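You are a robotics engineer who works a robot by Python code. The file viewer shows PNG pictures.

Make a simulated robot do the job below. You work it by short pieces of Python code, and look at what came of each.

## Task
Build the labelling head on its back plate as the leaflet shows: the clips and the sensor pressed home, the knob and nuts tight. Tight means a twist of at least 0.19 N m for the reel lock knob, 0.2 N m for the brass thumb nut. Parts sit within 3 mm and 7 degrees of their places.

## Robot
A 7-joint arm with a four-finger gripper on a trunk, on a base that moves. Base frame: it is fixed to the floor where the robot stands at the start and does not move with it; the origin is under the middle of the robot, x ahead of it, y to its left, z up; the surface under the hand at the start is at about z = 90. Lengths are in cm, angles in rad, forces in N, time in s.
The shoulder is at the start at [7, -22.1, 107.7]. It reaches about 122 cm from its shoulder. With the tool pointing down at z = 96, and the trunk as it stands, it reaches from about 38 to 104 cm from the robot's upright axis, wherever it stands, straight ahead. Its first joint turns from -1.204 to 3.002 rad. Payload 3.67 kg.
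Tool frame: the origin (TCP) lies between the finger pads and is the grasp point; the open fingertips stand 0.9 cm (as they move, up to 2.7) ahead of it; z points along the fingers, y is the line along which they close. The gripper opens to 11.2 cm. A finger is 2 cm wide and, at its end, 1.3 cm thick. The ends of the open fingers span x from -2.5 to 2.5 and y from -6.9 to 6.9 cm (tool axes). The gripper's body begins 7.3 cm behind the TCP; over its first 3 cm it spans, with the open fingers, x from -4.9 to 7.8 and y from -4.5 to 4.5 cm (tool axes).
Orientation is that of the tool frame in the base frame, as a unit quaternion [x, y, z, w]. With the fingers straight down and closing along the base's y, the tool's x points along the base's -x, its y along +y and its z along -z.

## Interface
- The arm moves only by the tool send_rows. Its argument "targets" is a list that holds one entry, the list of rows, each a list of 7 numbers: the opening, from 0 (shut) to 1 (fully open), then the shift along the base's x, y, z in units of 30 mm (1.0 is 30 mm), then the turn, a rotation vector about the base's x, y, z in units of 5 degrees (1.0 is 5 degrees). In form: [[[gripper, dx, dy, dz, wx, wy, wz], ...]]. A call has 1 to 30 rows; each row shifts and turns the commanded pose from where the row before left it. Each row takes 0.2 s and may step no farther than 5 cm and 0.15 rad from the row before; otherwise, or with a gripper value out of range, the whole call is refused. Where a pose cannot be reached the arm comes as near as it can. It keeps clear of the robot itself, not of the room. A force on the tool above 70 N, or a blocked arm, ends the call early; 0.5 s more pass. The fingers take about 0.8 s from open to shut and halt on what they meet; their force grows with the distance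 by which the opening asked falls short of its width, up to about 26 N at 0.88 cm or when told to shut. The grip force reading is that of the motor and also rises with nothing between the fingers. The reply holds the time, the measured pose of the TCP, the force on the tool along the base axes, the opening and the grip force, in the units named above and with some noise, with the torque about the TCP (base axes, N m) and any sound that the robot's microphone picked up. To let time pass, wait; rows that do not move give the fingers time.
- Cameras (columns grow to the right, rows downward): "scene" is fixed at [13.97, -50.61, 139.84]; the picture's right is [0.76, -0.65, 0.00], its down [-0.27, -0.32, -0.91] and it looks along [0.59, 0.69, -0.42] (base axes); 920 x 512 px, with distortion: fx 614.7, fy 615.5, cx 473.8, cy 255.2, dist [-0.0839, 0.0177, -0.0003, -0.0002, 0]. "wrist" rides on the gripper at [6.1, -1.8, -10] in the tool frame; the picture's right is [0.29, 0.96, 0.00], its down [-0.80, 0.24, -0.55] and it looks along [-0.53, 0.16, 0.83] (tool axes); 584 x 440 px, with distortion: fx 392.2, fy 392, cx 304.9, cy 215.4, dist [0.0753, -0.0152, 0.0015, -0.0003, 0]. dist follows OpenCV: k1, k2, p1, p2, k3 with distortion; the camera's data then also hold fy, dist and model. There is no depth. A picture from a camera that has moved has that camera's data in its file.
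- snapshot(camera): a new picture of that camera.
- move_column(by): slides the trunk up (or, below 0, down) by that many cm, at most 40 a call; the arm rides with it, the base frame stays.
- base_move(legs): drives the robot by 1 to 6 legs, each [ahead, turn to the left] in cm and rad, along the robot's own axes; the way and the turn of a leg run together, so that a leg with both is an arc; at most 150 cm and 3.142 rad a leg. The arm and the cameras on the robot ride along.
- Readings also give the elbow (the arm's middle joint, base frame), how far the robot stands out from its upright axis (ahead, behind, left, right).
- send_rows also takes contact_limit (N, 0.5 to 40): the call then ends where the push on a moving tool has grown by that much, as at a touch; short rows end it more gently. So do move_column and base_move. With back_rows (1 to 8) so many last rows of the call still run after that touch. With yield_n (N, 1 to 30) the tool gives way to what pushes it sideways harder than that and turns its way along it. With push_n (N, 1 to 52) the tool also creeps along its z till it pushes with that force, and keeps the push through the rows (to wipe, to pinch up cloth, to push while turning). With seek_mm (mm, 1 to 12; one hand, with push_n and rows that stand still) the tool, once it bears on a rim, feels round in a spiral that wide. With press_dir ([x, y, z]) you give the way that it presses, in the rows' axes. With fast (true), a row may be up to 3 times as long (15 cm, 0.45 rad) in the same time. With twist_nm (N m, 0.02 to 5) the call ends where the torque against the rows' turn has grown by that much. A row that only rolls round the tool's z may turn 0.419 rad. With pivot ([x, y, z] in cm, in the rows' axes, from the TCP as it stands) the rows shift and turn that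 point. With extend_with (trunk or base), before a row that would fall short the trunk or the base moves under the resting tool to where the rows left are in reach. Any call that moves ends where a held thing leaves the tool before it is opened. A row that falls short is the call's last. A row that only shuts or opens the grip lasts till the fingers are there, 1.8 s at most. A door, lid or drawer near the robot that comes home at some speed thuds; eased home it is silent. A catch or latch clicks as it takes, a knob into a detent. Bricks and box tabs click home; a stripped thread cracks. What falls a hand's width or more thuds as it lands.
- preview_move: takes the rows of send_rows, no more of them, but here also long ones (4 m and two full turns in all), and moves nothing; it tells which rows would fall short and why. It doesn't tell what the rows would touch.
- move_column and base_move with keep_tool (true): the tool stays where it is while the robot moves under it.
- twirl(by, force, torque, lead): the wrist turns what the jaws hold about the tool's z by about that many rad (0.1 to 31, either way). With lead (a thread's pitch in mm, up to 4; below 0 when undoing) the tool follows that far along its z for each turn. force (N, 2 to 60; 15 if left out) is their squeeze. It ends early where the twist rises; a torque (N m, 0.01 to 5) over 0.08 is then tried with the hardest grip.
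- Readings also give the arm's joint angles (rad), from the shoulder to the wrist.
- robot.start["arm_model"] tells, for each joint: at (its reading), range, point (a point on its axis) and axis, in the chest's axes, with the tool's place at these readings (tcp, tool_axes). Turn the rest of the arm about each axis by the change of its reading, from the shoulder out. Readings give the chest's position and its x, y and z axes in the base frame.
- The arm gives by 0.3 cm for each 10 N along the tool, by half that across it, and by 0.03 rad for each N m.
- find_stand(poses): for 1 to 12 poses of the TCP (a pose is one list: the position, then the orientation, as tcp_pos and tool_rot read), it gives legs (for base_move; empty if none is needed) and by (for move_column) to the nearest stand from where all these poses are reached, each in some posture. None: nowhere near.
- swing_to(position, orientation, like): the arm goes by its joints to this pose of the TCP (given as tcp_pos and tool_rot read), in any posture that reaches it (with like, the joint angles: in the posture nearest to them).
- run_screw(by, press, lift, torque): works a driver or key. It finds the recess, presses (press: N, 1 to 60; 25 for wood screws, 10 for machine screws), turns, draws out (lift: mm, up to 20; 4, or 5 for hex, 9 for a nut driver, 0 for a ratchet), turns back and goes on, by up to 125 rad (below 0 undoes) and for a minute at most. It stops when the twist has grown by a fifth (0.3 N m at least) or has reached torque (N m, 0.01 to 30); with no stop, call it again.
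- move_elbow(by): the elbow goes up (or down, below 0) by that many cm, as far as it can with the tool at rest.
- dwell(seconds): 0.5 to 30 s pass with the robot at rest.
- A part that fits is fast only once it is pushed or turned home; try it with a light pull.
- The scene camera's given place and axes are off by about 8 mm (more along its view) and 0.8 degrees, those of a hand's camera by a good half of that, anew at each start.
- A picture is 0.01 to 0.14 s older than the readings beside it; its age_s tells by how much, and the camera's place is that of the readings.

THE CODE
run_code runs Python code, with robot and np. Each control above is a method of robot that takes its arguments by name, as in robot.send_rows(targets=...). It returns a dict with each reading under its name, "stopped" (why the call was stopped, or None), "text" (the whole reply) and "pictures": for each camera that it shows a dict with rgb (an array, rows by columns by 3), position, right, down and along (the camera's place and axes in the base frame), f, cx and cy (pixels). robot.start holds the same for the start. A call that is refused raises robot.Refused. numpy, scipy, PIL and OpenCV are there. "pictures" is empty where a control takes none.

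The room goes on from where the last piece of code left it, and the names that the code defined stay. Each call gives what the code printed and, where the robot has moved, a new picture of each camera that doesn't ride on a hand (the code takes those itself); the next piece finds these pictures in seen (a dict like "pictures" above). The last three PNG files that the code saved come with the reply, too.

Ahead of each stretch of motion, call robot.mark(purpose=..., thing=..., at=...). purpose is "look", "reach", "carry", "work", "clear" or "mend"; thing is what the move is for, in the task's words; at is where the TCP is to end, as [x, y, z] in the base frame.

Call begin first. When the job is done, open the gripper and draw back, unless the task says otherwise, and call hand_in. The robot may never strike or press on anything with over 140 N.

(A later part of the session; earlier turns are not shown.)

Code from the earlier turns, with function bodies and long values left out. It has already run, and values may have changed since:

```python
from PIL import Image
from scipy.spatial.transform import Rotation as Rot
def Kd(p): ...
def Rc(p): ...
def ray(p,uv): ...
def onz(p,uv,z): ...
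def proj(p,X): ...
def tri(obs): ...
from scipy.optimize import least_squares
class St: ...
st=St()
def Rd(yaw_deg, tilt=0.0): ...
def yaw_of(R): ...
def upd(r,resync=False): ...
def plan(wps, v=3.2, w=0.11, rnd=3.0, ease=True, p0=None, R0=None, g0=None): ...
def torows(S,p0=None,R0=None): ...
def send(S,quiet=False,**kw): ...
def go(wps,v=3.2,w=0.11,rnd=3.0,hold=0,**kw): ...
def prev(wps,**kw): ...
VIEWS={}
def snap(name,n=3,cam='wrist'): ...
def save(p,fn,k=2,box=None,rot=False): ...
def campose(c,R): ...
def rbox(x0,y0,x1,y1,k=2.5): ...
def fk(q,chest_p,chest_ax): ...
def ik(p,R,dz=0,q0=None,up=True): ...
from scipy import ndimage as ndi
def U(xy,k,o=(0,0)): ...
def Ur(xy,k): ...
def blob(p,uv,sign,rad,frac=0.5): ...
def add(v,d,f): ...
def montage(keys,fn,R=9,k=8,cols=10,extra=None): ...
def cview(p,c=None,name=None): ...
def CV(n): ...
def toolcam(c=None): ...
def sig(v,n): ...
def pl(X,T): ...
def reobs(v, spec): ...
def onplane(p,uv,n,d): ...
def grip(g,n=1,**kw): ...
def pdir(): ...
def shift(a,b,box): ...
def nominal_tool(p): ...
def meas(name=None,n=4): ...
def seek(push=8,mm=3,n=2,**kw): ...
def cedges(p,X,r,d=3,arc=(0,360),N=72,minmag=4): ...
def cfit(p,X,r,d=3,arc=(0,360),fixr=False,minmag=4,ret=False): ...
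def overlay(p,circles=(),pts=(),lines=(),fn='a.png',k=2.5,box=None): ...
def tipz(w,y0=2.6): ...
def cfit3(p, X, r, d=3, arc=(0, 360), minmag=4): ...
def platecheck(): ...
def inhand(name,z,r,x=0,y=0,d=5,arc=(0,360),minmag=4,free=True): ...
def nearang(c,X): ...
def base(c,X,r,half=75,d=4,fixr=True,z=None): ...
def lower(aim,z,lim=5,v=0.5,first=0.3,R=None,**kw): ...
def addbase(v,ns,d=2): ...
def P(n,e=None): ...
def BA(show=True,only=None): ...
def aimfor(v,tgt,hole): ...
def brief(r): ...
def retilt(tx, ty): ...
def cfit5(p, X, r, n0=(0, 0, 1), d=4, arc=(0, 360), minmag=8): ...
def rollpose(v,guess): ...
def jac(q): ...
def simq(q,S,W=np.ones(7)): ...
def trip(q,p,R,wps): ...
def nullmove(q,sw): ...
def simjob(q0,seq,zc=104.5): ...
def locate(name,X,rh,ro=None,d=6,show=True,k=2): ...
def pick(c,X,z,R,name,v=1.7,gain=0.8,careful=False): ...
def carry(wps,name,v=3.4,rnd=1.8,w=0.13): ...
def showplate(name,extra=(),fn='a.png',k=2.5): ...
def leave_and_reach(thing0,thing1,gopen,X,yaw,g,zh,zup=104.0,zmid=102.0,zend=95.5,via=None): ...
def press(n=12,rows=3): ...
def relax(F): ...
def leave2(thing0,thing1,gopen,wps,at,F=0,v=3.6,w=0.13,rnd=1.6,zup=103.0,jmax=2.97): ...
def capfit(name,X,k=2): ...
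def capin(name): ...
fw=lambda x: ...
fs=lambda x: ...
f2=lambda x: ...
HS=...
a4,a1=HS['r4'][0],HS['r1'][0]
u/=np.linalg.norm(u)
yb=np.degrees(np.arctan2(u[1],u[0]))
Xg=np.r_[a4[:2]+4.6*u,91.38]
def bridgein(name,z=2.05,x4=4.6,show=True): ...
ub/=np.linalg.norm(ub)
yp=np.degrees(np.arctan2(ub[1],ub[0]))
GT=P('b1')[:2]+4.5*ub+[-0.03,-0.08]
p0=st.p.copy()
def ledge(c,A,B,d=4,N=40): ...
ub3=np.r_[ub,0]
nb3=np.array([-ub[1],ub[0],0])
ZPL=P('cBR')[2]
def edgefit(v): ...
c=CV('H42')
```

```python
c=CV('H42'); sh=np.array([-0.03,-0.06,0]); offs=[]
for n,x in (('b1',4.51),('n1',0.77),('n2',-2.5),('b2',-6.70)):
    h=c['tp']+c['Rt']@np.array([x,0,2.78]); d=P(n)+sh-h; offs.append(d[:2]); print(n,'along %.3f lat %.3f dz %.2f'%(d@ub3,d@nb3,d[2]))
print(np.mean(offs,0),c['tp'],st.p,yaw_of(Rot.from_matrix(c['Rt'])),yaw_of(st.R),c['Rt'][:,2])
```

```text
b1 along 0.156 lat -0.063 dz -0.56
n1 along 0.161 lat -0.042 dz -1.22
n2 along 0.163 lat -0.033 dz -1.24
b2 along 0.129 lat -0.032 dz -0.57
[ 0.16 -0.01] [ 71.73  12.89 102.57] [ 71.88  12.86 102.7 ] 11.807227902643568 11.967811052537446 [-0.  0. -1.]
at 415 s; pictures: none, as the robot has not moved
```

```python
aim=st.p[:2]+[0.14,-0.01]
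r=lower(aim,99.6,lim=5,v=0.25,first=0.1)
tp,Rt=meas('H43',4); print(tp); save(VIEWS['H43'],'a.png',k=2.5); H=bridgein('H43',z=1.9,x4=4.5,show=False)
```

```text
t 418.1 p [71.79, 12.88, 100.29] yaw 11.8 tilt(-0.000,0.004) F [0.8, -0.2, -0.5] T [0.04, -0.01, -0.02] w 2.62 gf 25.7 elbow z 166.03 [] stop stopped in row 12: the force on the tool changed by as much as was asked; the commanded pose now lies on the r
[ 71.8   12.84 100.27]
r4 (array([4.48, 0.04, 1.9 ]), 0.362, 0.57, 72)
r3 (array([0.57, 0.02, 1.9 ]), 0.308, 0.25, 72)
r2 (array([-2.76,  0.04,  1.9 ]), 0.303, 0.22, 72)
r1 (array([-6.69,  0.05,  1.9 ]), 0.323, 0.5, 72)
len 11.170416561169752
at 418 s; pictures: scene, a.png
```

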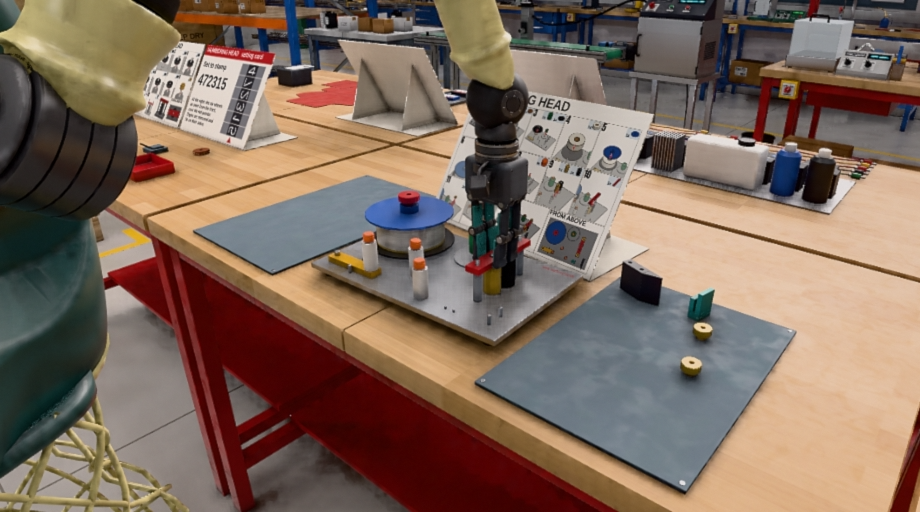

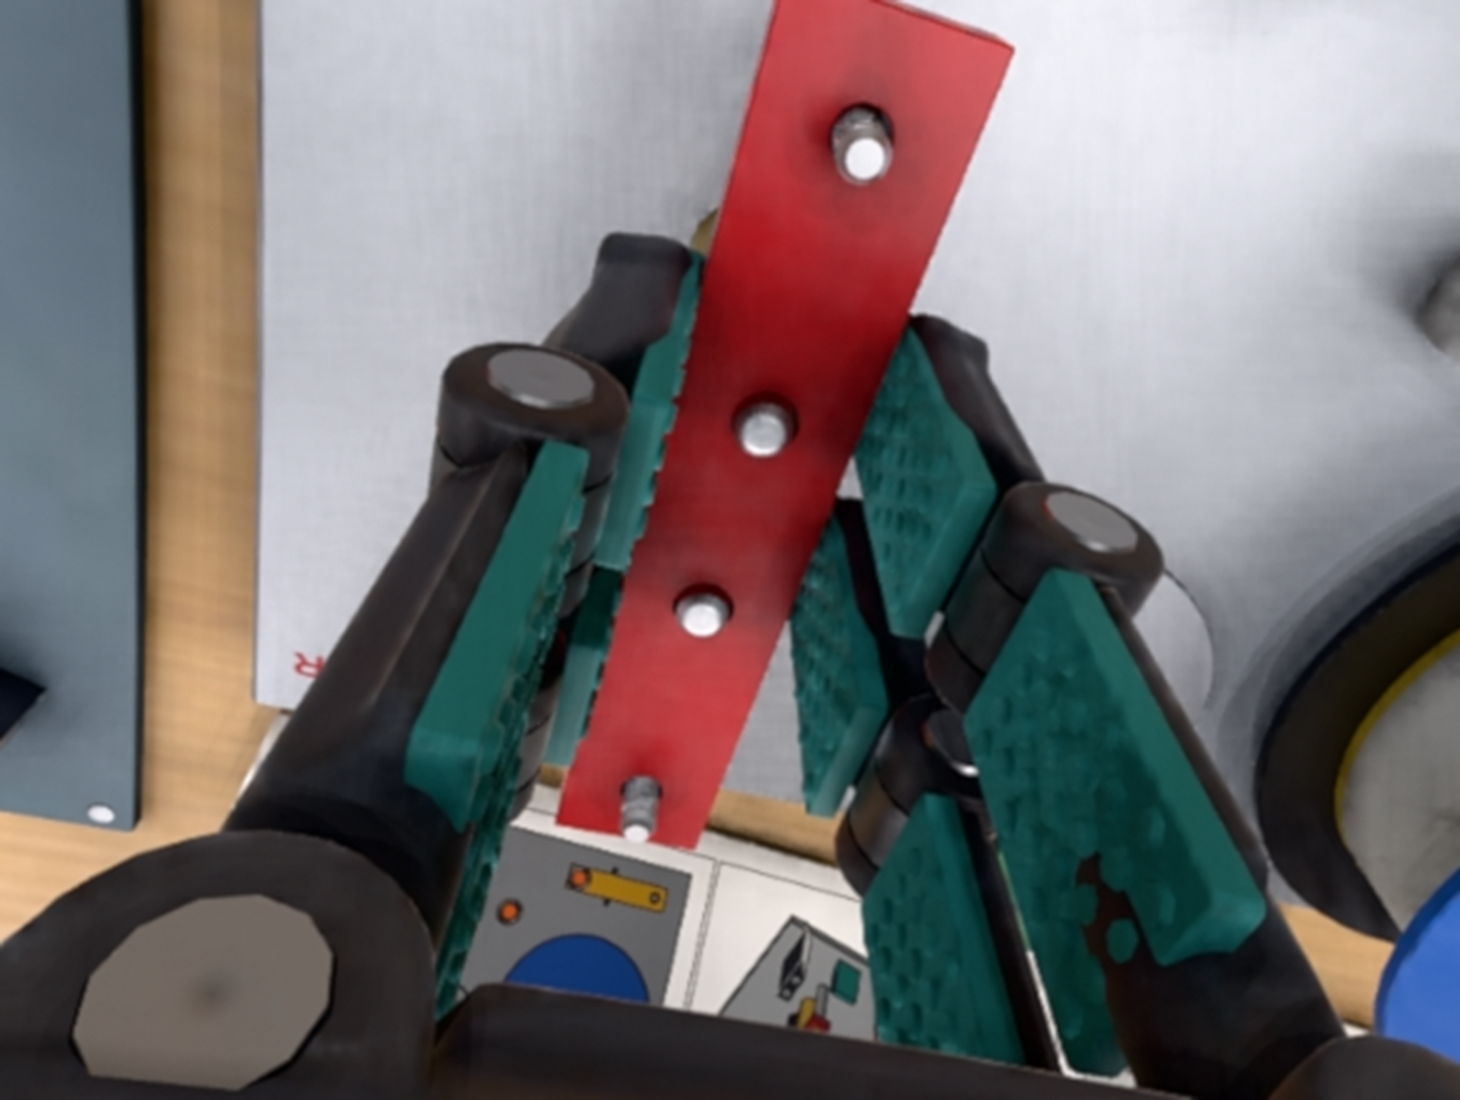

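```python
for v,n in (('H27','b1'),('H28','b1'),('H29','b1'),('H36','b2')):
    c=CV(v); T=P(n); out=[]
    for z0 in (97.3,):
        E=cedges(c,np.r_[T[:2],z0],0.68,d=3); 
        s_=least_squares(lambda x:np.linalg.norm(onz(c,E,x[0])[:,:2]-T[:2],axis=1)-x[1],[z0,0.68],loss='cauchy',f_scale=0.01); print(v,n,s_.x)
c=CV('G17'); nb=cfit(c,[87.21,-15.05,92.15],0.39,d=5); print(nb,cfit(c,nb[0],1.27,d=4))
c2=CV('V22'); nb2=cfit(c2,[87.21,-15.05,92.15],0.39,d=5); c3=CV('V23'); nb3_=cfit(c3,[87.21,-15.05,92.15],0.39,d=5)
print(tri([(c,proj(c,nb[0])),(c2,proj(c2,nb2[0])),(c3,proj(c3,nb3_[0]))]))
save(VIEWS['G17'],'a.png',k=8,box=(80,125,200,235)); q=snap('s14',8,'scene'); save(q,'b.png',k=10,box=(450,230,550,320)); save(q,'c.png',k=14,box=(670,315,725,385))
```

```text
H27 b1 [97.32  0.67]
H28 b1 [97.31  0.67]
H29 b1 [97.33  0.67]
H36 b2 [97.34  0.67]
(array([ 87.17, -15.14,  92.15]), 0.395, 0.1, 72) (array([ 87.17, -15.14,  92.15]), 1.271, 0.18, 72)
(array([ 87.14, -15.05,  92.29]), [array([1.1, 1. ]), array([-1. , -0.4]), array([ 0.5, -0.2])])
at 418 s; pictures: a.png, b.png, c.png
```

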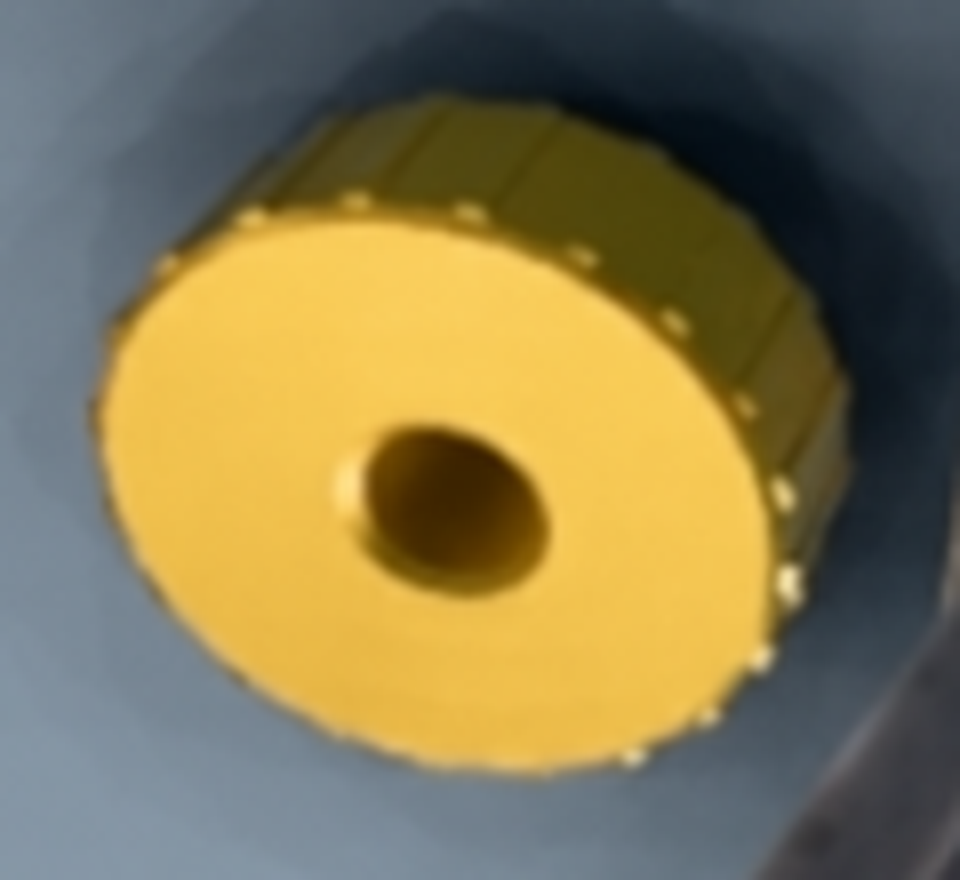

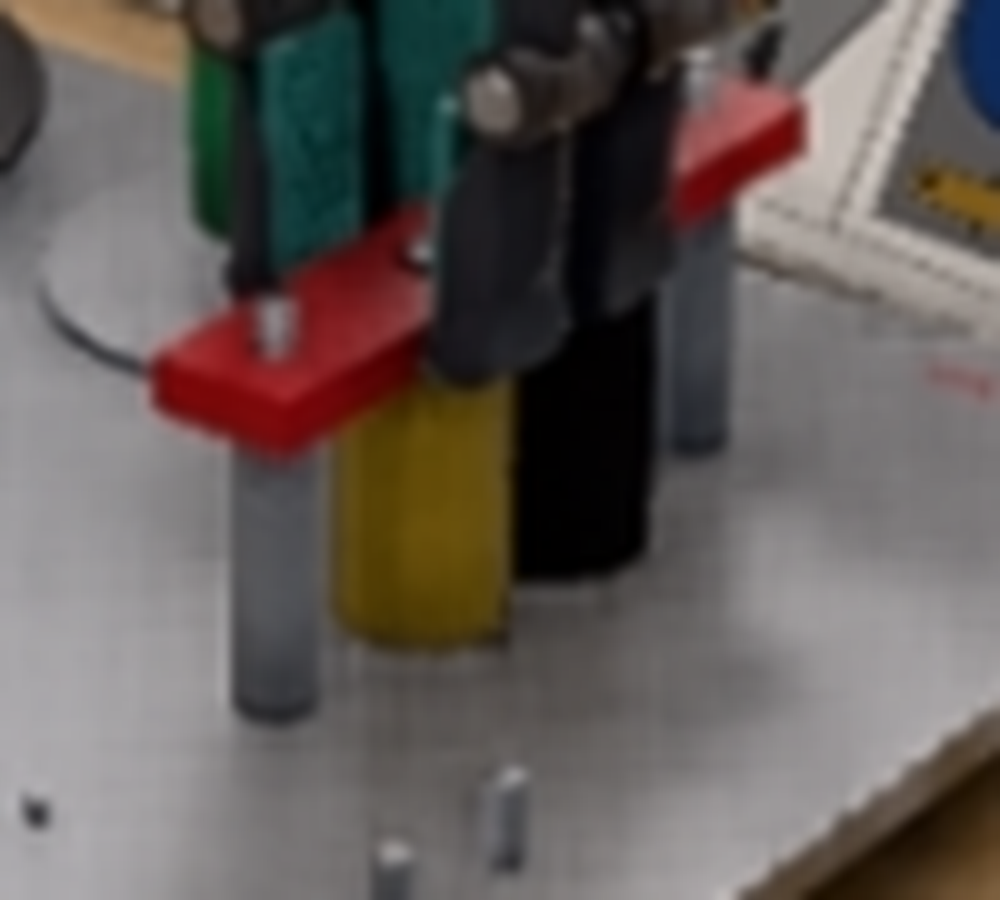

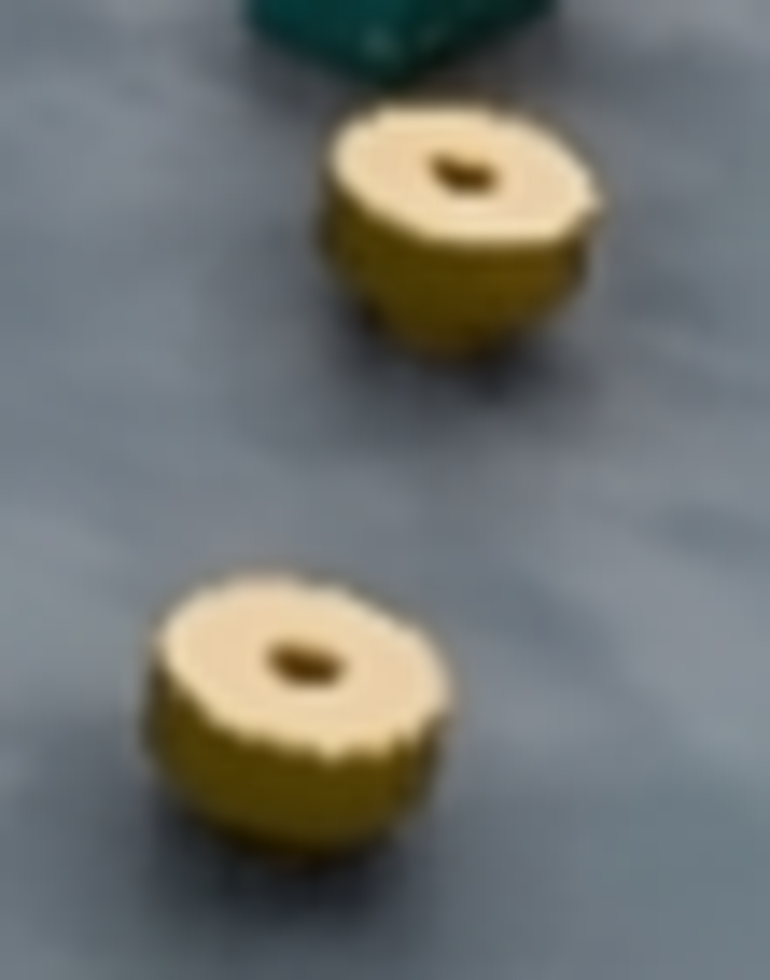

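```python
ims=[]
for v,n in (('H28','b1'),('H36','b2'),('H37','b2'),('H39','b1'),('H29','b1'),('H41','b2')):
    c=CV(v); T=P(n); zs=np.linspace(99.5,97.0,500); a=np.radians(nearang(c,T)); ss=np.linspace(-0.5,0.5,200)
    t=np.array([-np.sin(a),np.cos(a),0]); d=np.array([np.cos(a),np.sin(a),0])
    X=np.array([[T[0],T[1],0]])+zs[:,None,None]*np.array([0,0,1.])+ss[None,:,None]*t+np.sqrt(np.clip(0.29**2-ss**2,0,None))[None,:,None]*d
    uv=proj(c,X.reshape(-1,3)).reshape(500,200,2)
    ims.append(np.stack([ndi.map_coordinates(c['rgb'][...,k].astype(float),[uv[...,1],uv[...,0]],order=3,mode='nearest') for k in range(3)],-1))
Image.fromarray(np.clip(np.concatenate(ims,1),0,255).astype(np.uint8)).save('a.png')
```

```text
at 418 s; pictures: a.png
```

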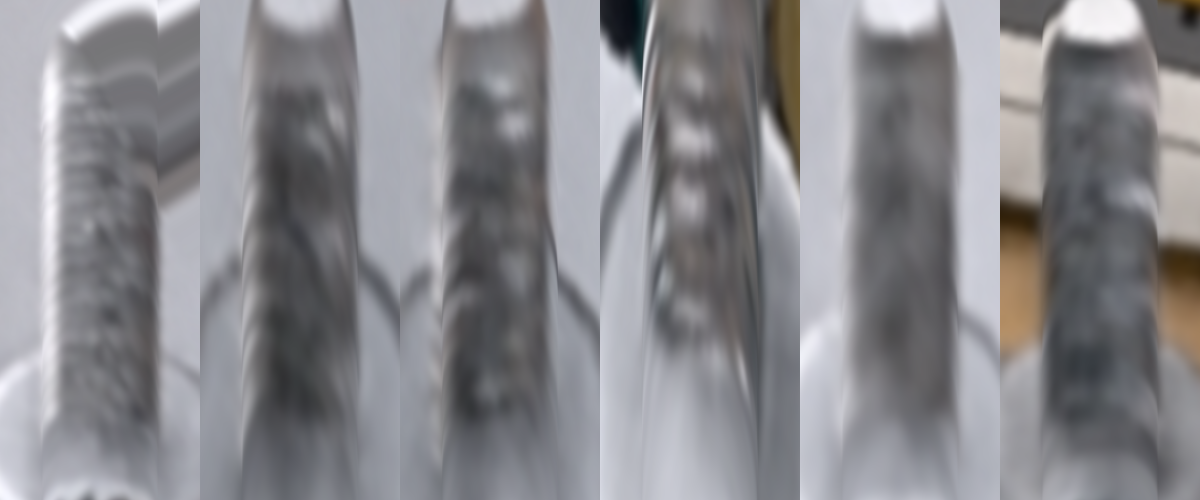

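```python
X=np.array([78.4,-18.75,92.2]); st.p[0]-=0.1
r=leave2('bridge','brass thumb nut',0.34,[(np.array([73.5,4.0,102.6]),Rd(12),0.35),(np.r_[X[:2]+[-0.4,2.0],99.2],Rd(12),0.36),(np.r_[X[:2],98.2],None,0.36),(np.r_[X[:2],96.8],None,0.36)],np.r_[X[:2],93.9],F=0,zup=103.0)
if r:
    c,f,g=locate('V26',X,0.39,1.27); print(st.last['joint angles']); q=platecheck(); save(q,'b.png',k=10,box=(450,230,550,320))
```

```text
j1 max 2.63 [ 2.6   0.67 -0.78  1.76 -0.03 -0.55 -0.69]
t 418.8 p [71.83, 12.85, 100.25] yaw 11.8 tilt(-0.000,0.004) F [-0.1, 0.3, 0.8] T [0.03, 0.0, 0.02] w 3.79 gf 0.0 elbow z 165.99 ['mean force: [0.23, -0.25, -0.12]'] stop 
t 422.2 p [78.23, -18.71, 96.87] yaw 12.1 tilt(-0.003,0.006) F [-0.5, 0.0, 0.4] T [0.01, 0.04, 0.01] w 3.94 gf 0.0 elbow z 157.66 ['mean force: [0.18, -0.09, -0.1]'] stop 
seen (array([ 78.34, -18.97,  92.2 ]), 0.387, 0.05, 72) (array([ 78.34, -18.97,  92.2 ]), 1.25, 0.15, 72) moved [-0.06 -0.22  0.  ] tool [ 78.25 -18.74  96.81] cmd [ 78.4  -18.75  96.8 ]
[2.611, 0.675, -0.777, 1.763, -0.054, -0.552, -0.677]
plate {'cFR': array([ 0.  , -0.02], dtype=float32), 'pins': array([0.04, 0.27], dtype=float32), 'cFL': array([-0.09,  0.06], dtype=float32), 'cBR': array([-0.01,  0.1 ], dtype=float32)}
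at 422 s; pictures: scene, a.png, b.png
```

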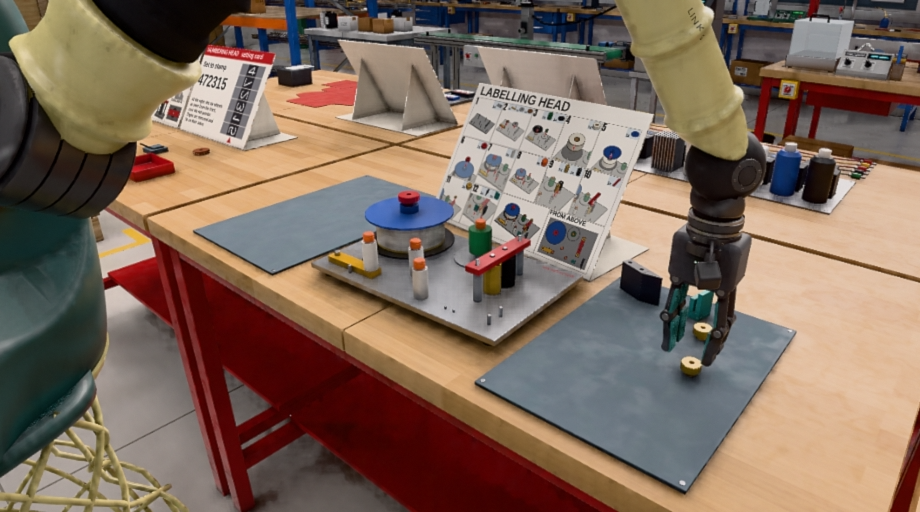

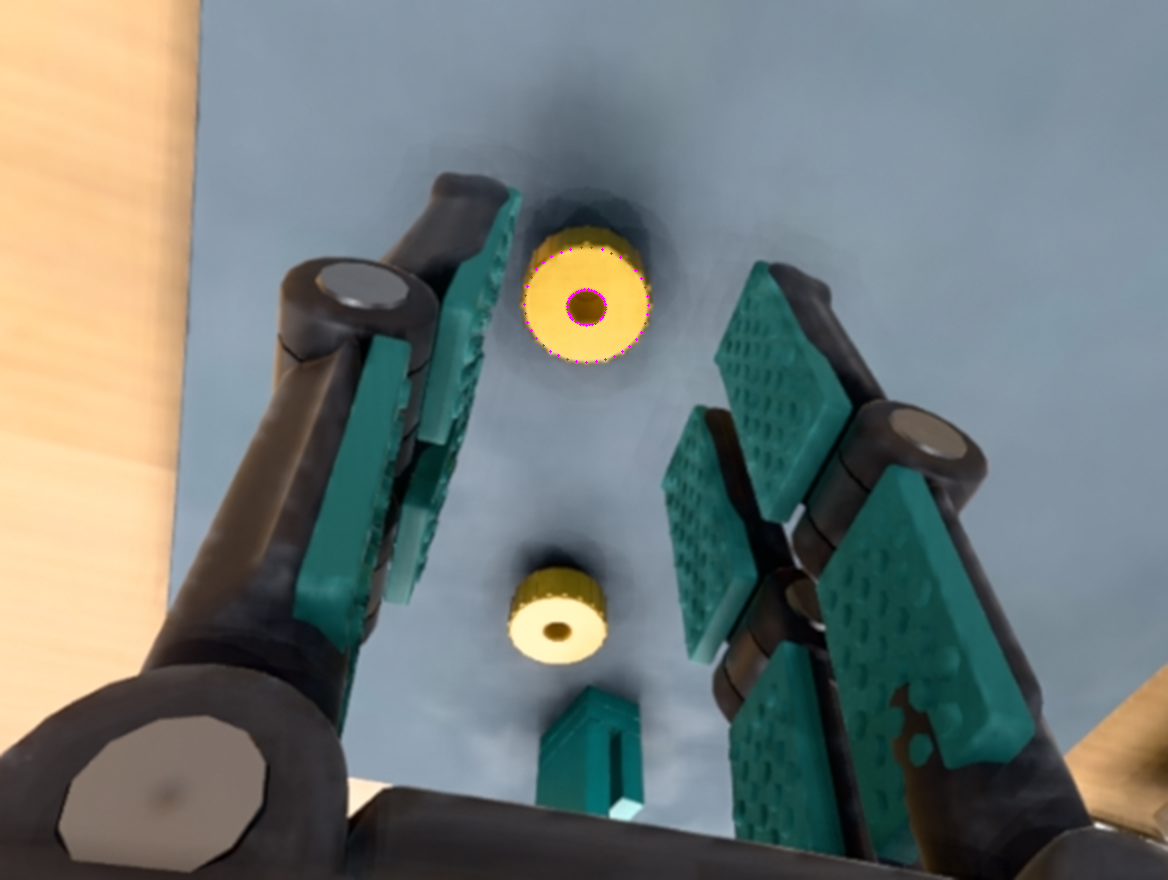

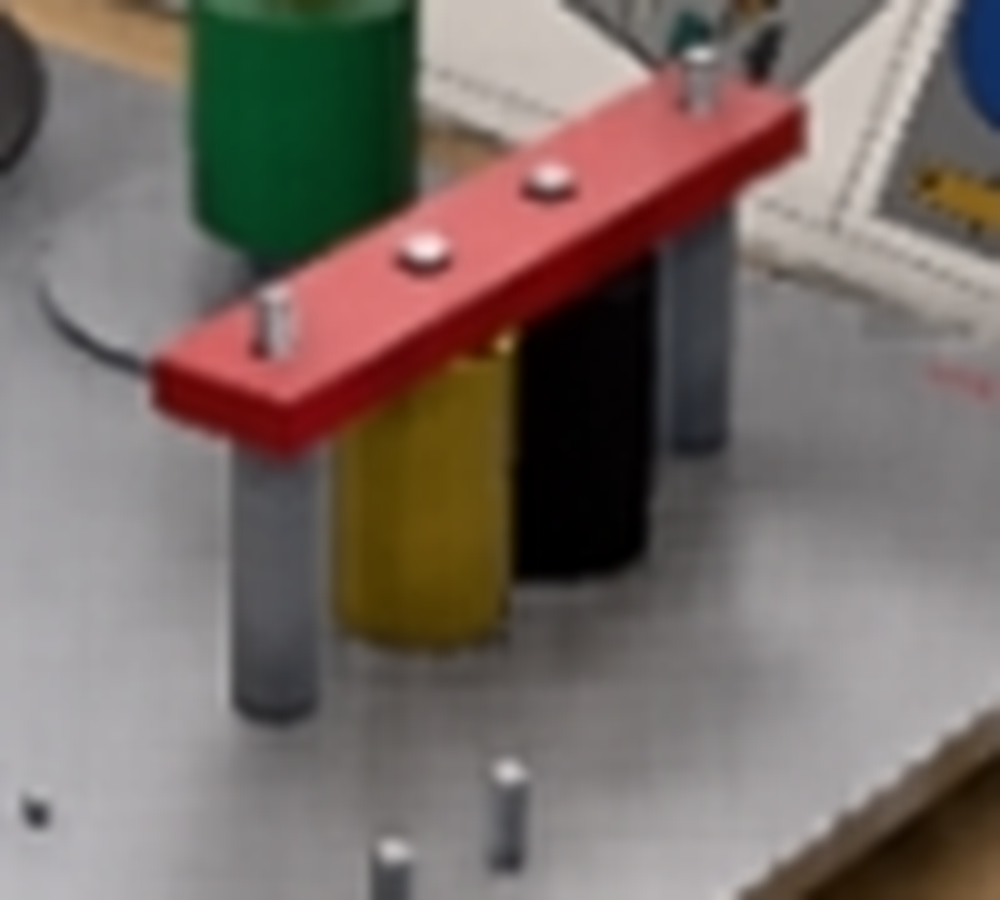

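```python
T=P('b1')+[-0.03,-0.05,0]
for yy in (100,120):
    W=[(np.r_[X[:2],93.85],None,0),(np.r_[X[:2],97.0],None,0.0),(np.array([71.0,1.0,103.0]),Rd(0.6*yy),0.0),(np.r_[T[:2],104.2],Rd(yy),0.0),(np.r_[T[:2],103.2],None,0.0)]
    Q=simq(st.last['joint angles'],plan(W,v=1.5,w=0.06)); print(yy,Q[:,0].max(),Q[-1])
r=pick(c,g[0],93.85,Rd(12),'G21',gain=0.9)
print(inhand('G21',1.65,1.26,d=6), inhand('G21',1.65,0.39,d=6,free=False))
if 2.0<r['width']<2.7:
    p0=st.p.copy()
    robot.mark(purpose='carry',thing='brass thumb nut',at=[float(T[0]),float(T[1]),102.3])
    r=carry([(np.r_[p0[:2],97.0],None,0.0),(np.array([71.0,1.0,103.0]),Rd(62),0.0),(np.r_[T[:2],104.2],Rd(102),0.0),(np.r_[T[:2],103.2],None,0.0)],'H44')
    c=showplate('H44')
    print(inhand('H44',1.65,1.26,d=6), inhand('H44',1.65,0.39,d=6,free=False), st.last['joint angles'])
```

```text
100 2.7840698510525153 [ 2.76  0.43 -0.38  2.26 -0.57 -0.42 -1.28]
120 2.811886118809319 [ 2.79  0.49 -0.36  2.26 -0.71 -0.46 -1.5 ]
t 423.4 p [78.42, -18.94, 93.67] yaw 12.1 tilt(-0.005,0.006) F [-0.2, -0.1, -0.8] T [0.01, -0.01, 0.0] w 3.94 gf 0.0 elbow z 156.14 [] stop 
t 424.3 p [78.46, -18.9, 93.69] yaw 12.1 tilt(-0.005,0.006) F [0.2, -0.2, -0.2] T [0.04, -0.01, 0.02] w 2.28 gf 25.3 elbow z 156.12 ['mean force: [-0.09, -0.01, 0.25]'] stop 
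tool [ 78.48 -18.81  93.67]
(array([-0.01, -0.  ,  1.37]), 0.27, 72) (array([-0.17,  0.04,  1.65]), 0.405, 0.05, 72)
j1 max 2.79 [ 2.77  0.43 -0.38  2.26 -0.58 -0.42 -1.3 ]
t 428.1 p [67.53, 12.02, 103.21] yaw 102.2 tilt(-0.001,-0.004) F [0.0, -0.9, -0.8] T [0.04, 0.02, -0.01] w 2.28 gf 25.8 elbow z 167.69 ['mean force: [-0.07, -0.07, -0.35]'] stop 
(array([-0.  , -0.01,  1.35]), 0.21, 72) (array([-0.13, -0.01,  1.65]), 0.36, 0.53, 72) [2.761, 0.428, -0.382, 2.258, -0.574, -0.419, -1.307]
at 428 s; pictures: scene, a.png
```

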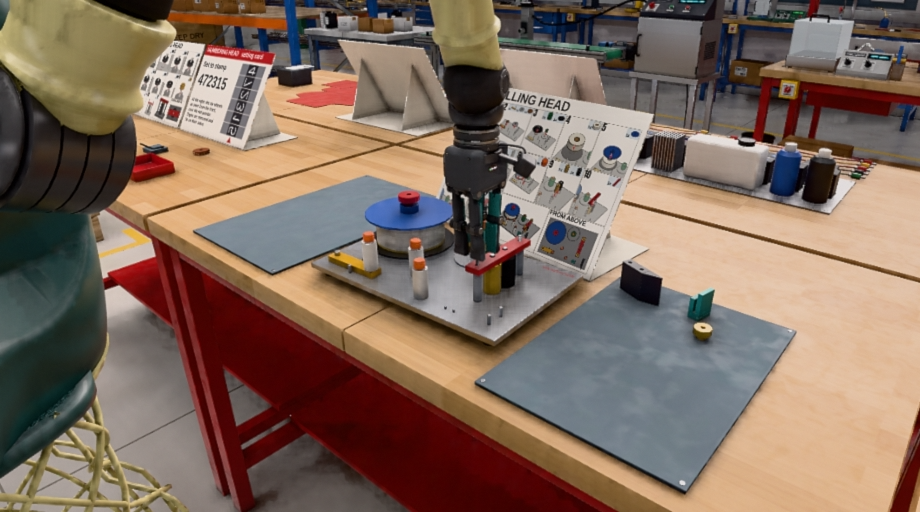

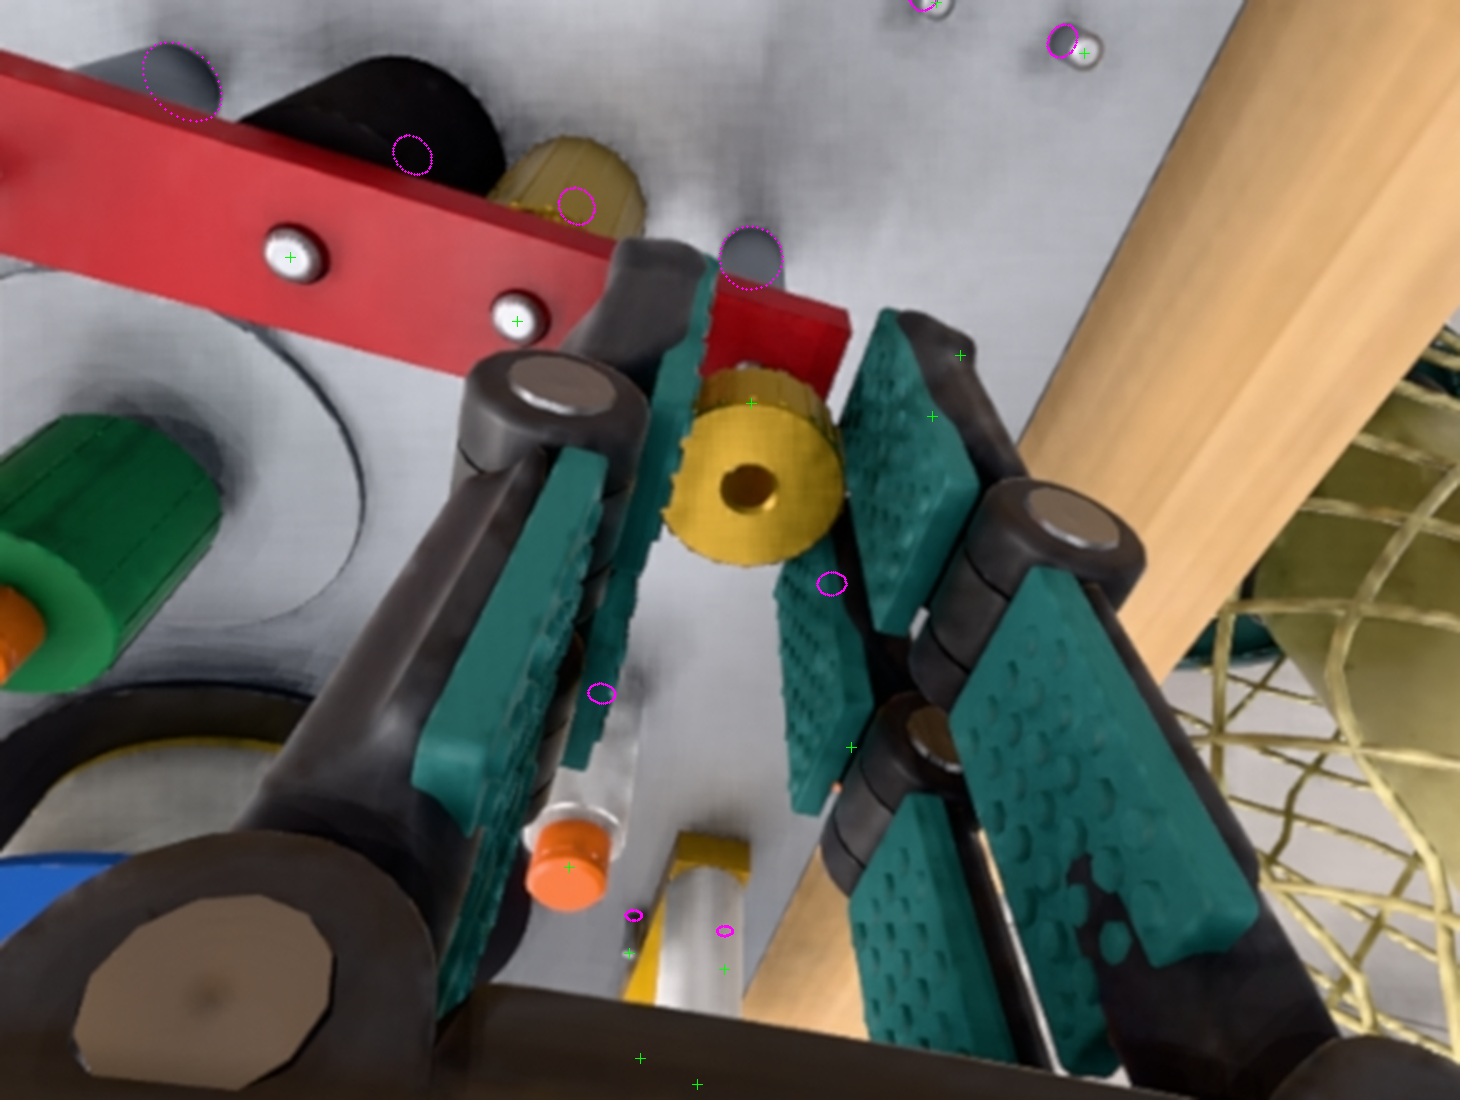

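```python
add('H44',dict(n1=(516,317,1,9),n2=(290,254,1,9),pf=(1084,51,1,6),stb=(629,953,1,3)),lambda x:U(x,2.5)); addbase('H44',['b1','b2','pf'],d=3)
BA(only=['H44'])
print(aimfor('H44',P('b1'),[-0.05,0.0,3.15]))
```

```text
cost 141.7 n 470 wt [ 0.43 -0.08  0.02] [0.03 0.02 0.06] wr [-0.6  -0.12  0.02] [0.05 0.05 0.05] T {1: (array([ 0.87, -1.17]), 1.72)}
H44 [-0.03  0.   -0.03] [-0.01 -0.04 -0.02]
b1 [67.51 12.   99.23] [0.03 0.03 0.06] H27(-0.5,0.1) H27_b(0.3,0.0) H28_b(0.0,-0.1) H29(0.5,-0.8) H29_b(-0.4,-0.3) H38(0.1,-0.2) H38_b(0.2,-0.0) H44_b(-0.4,0.0) V1_b(0.3,0.1) V2(-0.3,2.2) V2_b(-0.4,-0.2) V3b_b(-0.2,-0.1) s2(0.4,-0.0) s3(0.6,-0.4) w0(0.3,0.8) w0_b(-0.1,-0.0)
b2 [78.43 14.33 99.22] [0.03 0.04 0.06] H36(0.2,0.1) H36_b(-0.1,-0.1) H38(-0.0,-0.2) H44_b(-0.2,-0.3) H7(0.4,0.1) H7_b(-0.4,-0.1) H9(0.2,-0.1) H9_b(-0.3,-0.0) V1(0.1,1.0) V1_b(0.2,-0.3) V2(-0.1,2.1) V2_b(0.3,-0.2) s2(0.1,-1.4) s3(-0.1,-0.5) w0_b(0.0,-0.4)
n1 [71.18 12.79 98.56] [0.03 0.03 0.06] H27(0.1,-0.2) H27_b(0.4,0.3) H28_b(0.2,0.1) H29(-0.2,-0.8) H29_b(-0.0,0.1) H38_b(-0.1,0.4) H40(-0.4,0.3) H44(0.6,0.2) V1(-0.9,-0.4) V1_b(0.3,0.2) V2(0.9,0.6) V2_b(-0.4,-0.1) V3b_b(-0.1,-0.2) s2(0.1,0.1) s3(0.2,0.1) w0(0.0,0.4) w0_b(-0.0,-0.1)
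n2 [74.37 13.47 98.55] [0.03 0.03 0.06] H27(-0.9,0.1) H27_b(0.3,0.3) H28_b(-0.1,-0.0) H29_b(0.0,0.1) H40_b(0.6,-0.0) H44(0.0,-0.1) V1(-0.3,-0.3) V1_b(0.3,0.0) V2(0.7,0.8) V2_b(-0.4,-0.3) s2(-0.0,-0.1) s3(0.2,0.1) w0_b(-0.1,-0.0)
pf [64.3   5.61 93.69] [0.03 0.04 0.07] H27_b(0.0,-0.0) H44(0.4,0.9) H44_b(-0.4,-0.3) V1(-1.0,-0.9) V1_b(0.4,0.5) V2(0.6,-0.2) V2_b(-0.7,0.0) V3(0.1,-0.2) V3b(0.6,0.3) V3b_b(-0.6,-0.3) V4(0.0,-0.1) s2(-0.1,0.2) s3(-0.0,0.4) w0(-0.0,-0.3) w0_b(-0.1,0.3)
stb [60.25 33.66 93.61] [0.04 0.04 0.07] H1(-0.1,0.0) H13(0.5,0.3) H20(-0.2,-0.2) H3(0.2,-0.0) H32(-2.1,0.3) H4(0.1,0.6) H44(0.4,-0.1) H5(0.3,-0.2) V1(-0.2,-0.2) V1_b(-0.1,0.1) s2(-0.0,0.2) s3(0.2,-0.3)
off [ 0.03 -0.1 ] tool-cmd [ 0.01  0.12 -0.1 ]
[67.51 11.85]
at 428 s; pictures: none, as the robot has not moved
```

```python
r=lower([67.51,11.87],101.5,lim=4,v=0.22,first=0.1)
tp,Rt=meas('H45',4); print(tp); c=showplate('H45',k=2); print(inhand('H45',1.4,1.26,d=6))
```

```text
t 430.2 p [67.35, 11.99, 101.96] yaw 102.2 tilt(-0.003,-0.003) F [-1.8, 1.7, -1.2] T [-0.03, 0.04, 0.02] w 2.28 gf 25.0 elbow z 167.38 [] stop stopped in row 8: the force on the tool changed by as much as was asked; the commanded pose now lies on the ro
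[ 67.4   12.01 101.92]
(array([-0.05,  0.  ,  1.41]), 0.22, 72)
at 430 s; pictures: scene, a.png
```

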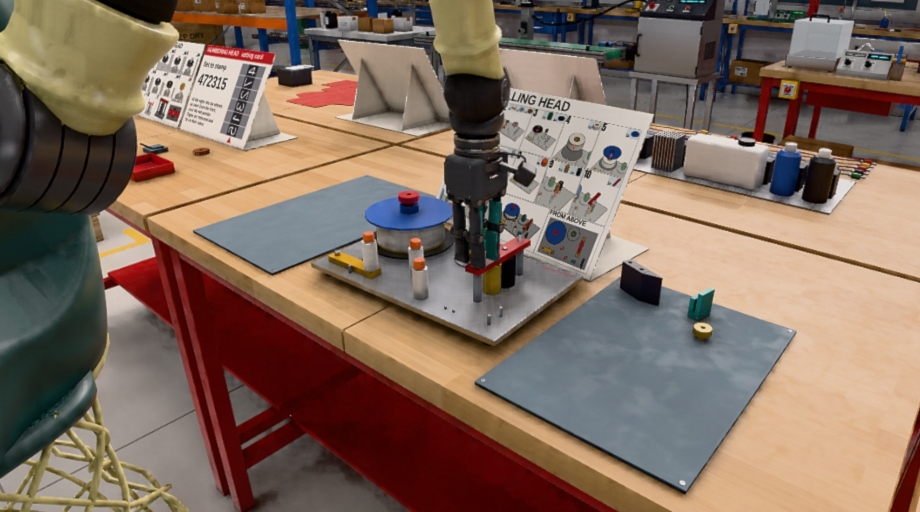

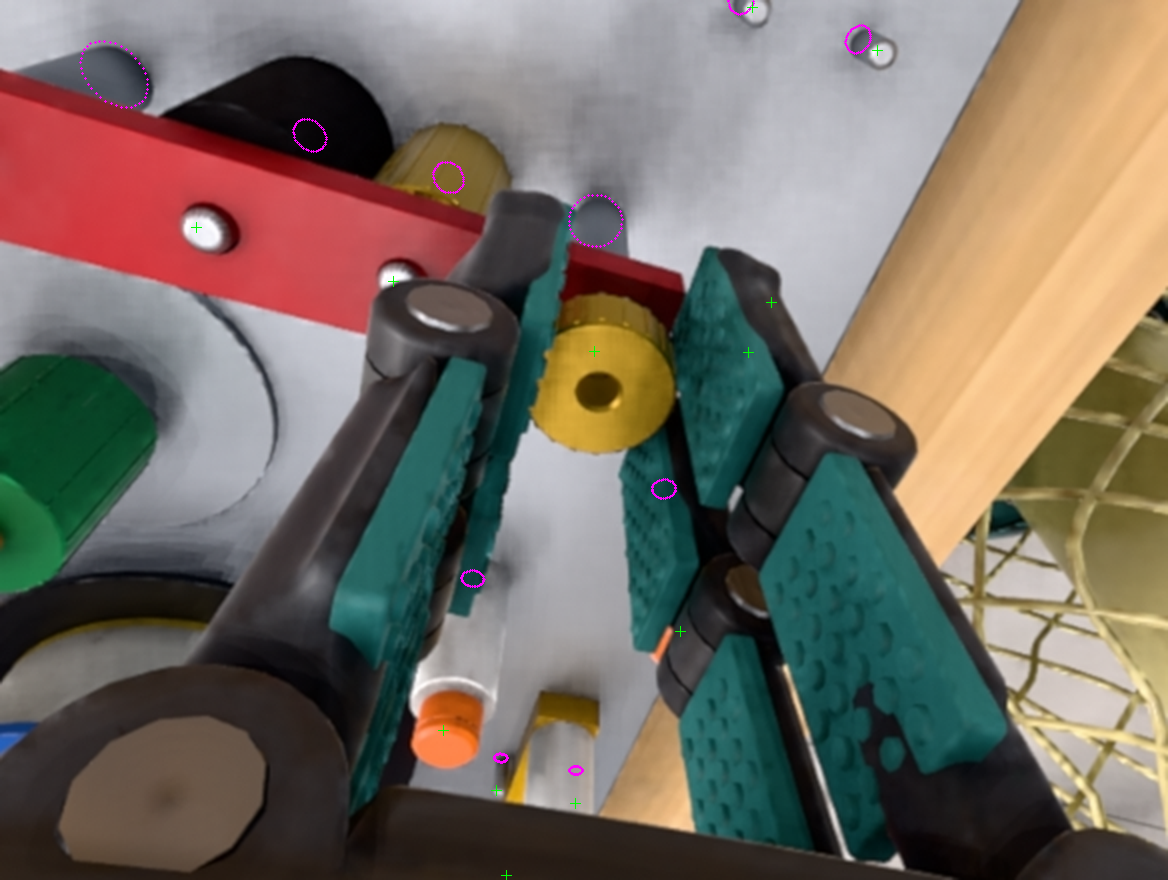

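```python
robot.mark(purpose='work',thing='brass thumb nut',at=[67.45,11.95,101.4])
def extra(r): return [l for l in r['text'].split('\n') if not any(l.startswith(k) for k in ('clock','tcp_pos','tool_rot','ft_force','torque:','width','grasp','joint angles','elbow','trunk','robot x','stands','chest'))]
wz=-np.degrees(0.36)/5
r=robot.send_rows(targets=[[[0,0,0,0,0,0,wz]]*12],push_n=4,twist_nm=0.15); upd(r,True); brief(r); print(extra(r), r['joint angles'])
tp,Rt=meas('H46',4); print(tp); save(VIEWS['H46'],'a.png',k=2); print(inhand('H46',1.4,1.26,d=6))
```

```text
t 433.9 p [67.53, 11.9, 101.93] yaw -145.6 tilt(0.003,0.003) F [-0.8, 2.6, 2.9] T [-0.03, 0.02, 0.07] w 2.28 gf 26.2 elbow z 160.92 [] stop 
["joints allow a turn about the tool's z of: [1.571, -6.283]"] [2.365, -0.162, -0.745, 2.26, 1.136, -0.665, 1.468]
[ 67.48  11.99 101.9 ]
(array([-0.11,  0.04,  1.5 ]), 0.38, 72)
at 434 s; pictures: scene, a.png
```

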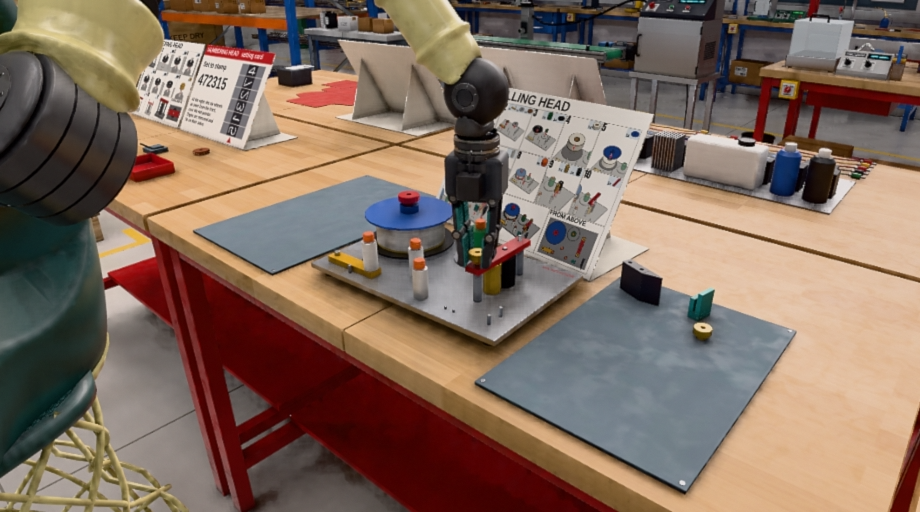

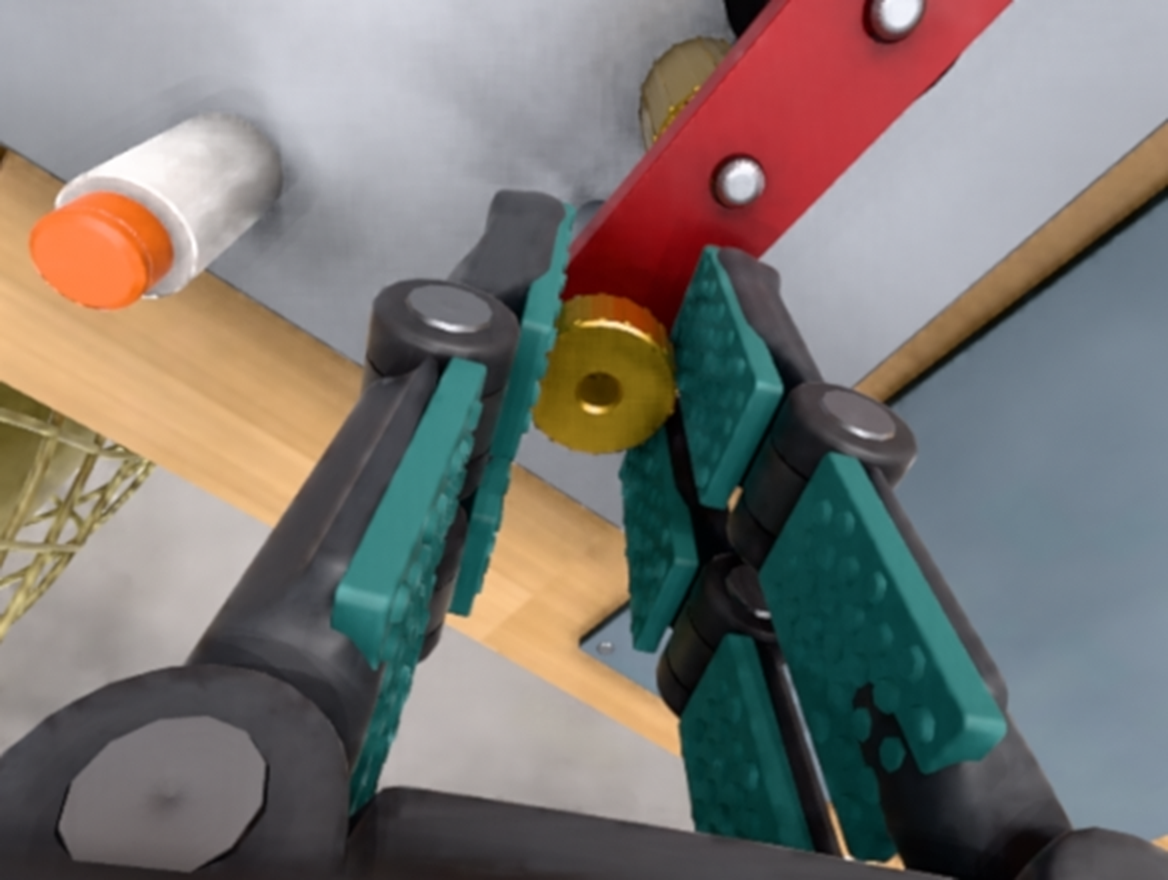

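```python
def tw(by,torque=0.3,lead=1.0):
    r=robot.twirl(by=by,force=15,torque=torque,lead=lead); upd(r,True); st.g=r['width']/11.2; brief(r); print(extra(r), r['joint angles']); return r
r=tw(22)
tp,Rt=meas('H47',4); print(tp); save(VIEWS['H47'],'a.png',k=2); print(inhand('H47',1.4,1.26,d=6)); q=platecheck(); save(q,'b.png',k=10,box=(440,220,540,310))
```

```text
t 496.4 p [67.52, 11.96, 101.56] yaw 142.7 tilt(0.015,-0.001) F [0.3, -0.7, 0.6] T [-0.03, 0.0, 0.01] w 3.44 gf 0.0 elbow z 159.59 ['mean force: [-0.16, -0.38, -0.43]'] stop 
['mean force: [-0.16, -0.38, -0.43]', 'fingers rolled: 20.071', 'strokes: 7'] [2.342, -0.182, -0.757, 2.265, 1.189, -0.679, 2.683]
[ 67.49  11.99 101.53]
(array([ 0.22, -0.02,  0.95]), 0.4, 72)
plate {'cFR': array([0.03, 0.18], dtype=float32), 'pins': None, 'cFL': array([-0.12,  0.04], dtype=float32), 'cBR': array([-0.02,  0.04], dtype=float32)}
at 496 s; pictures: scene, a.png, b.png
```

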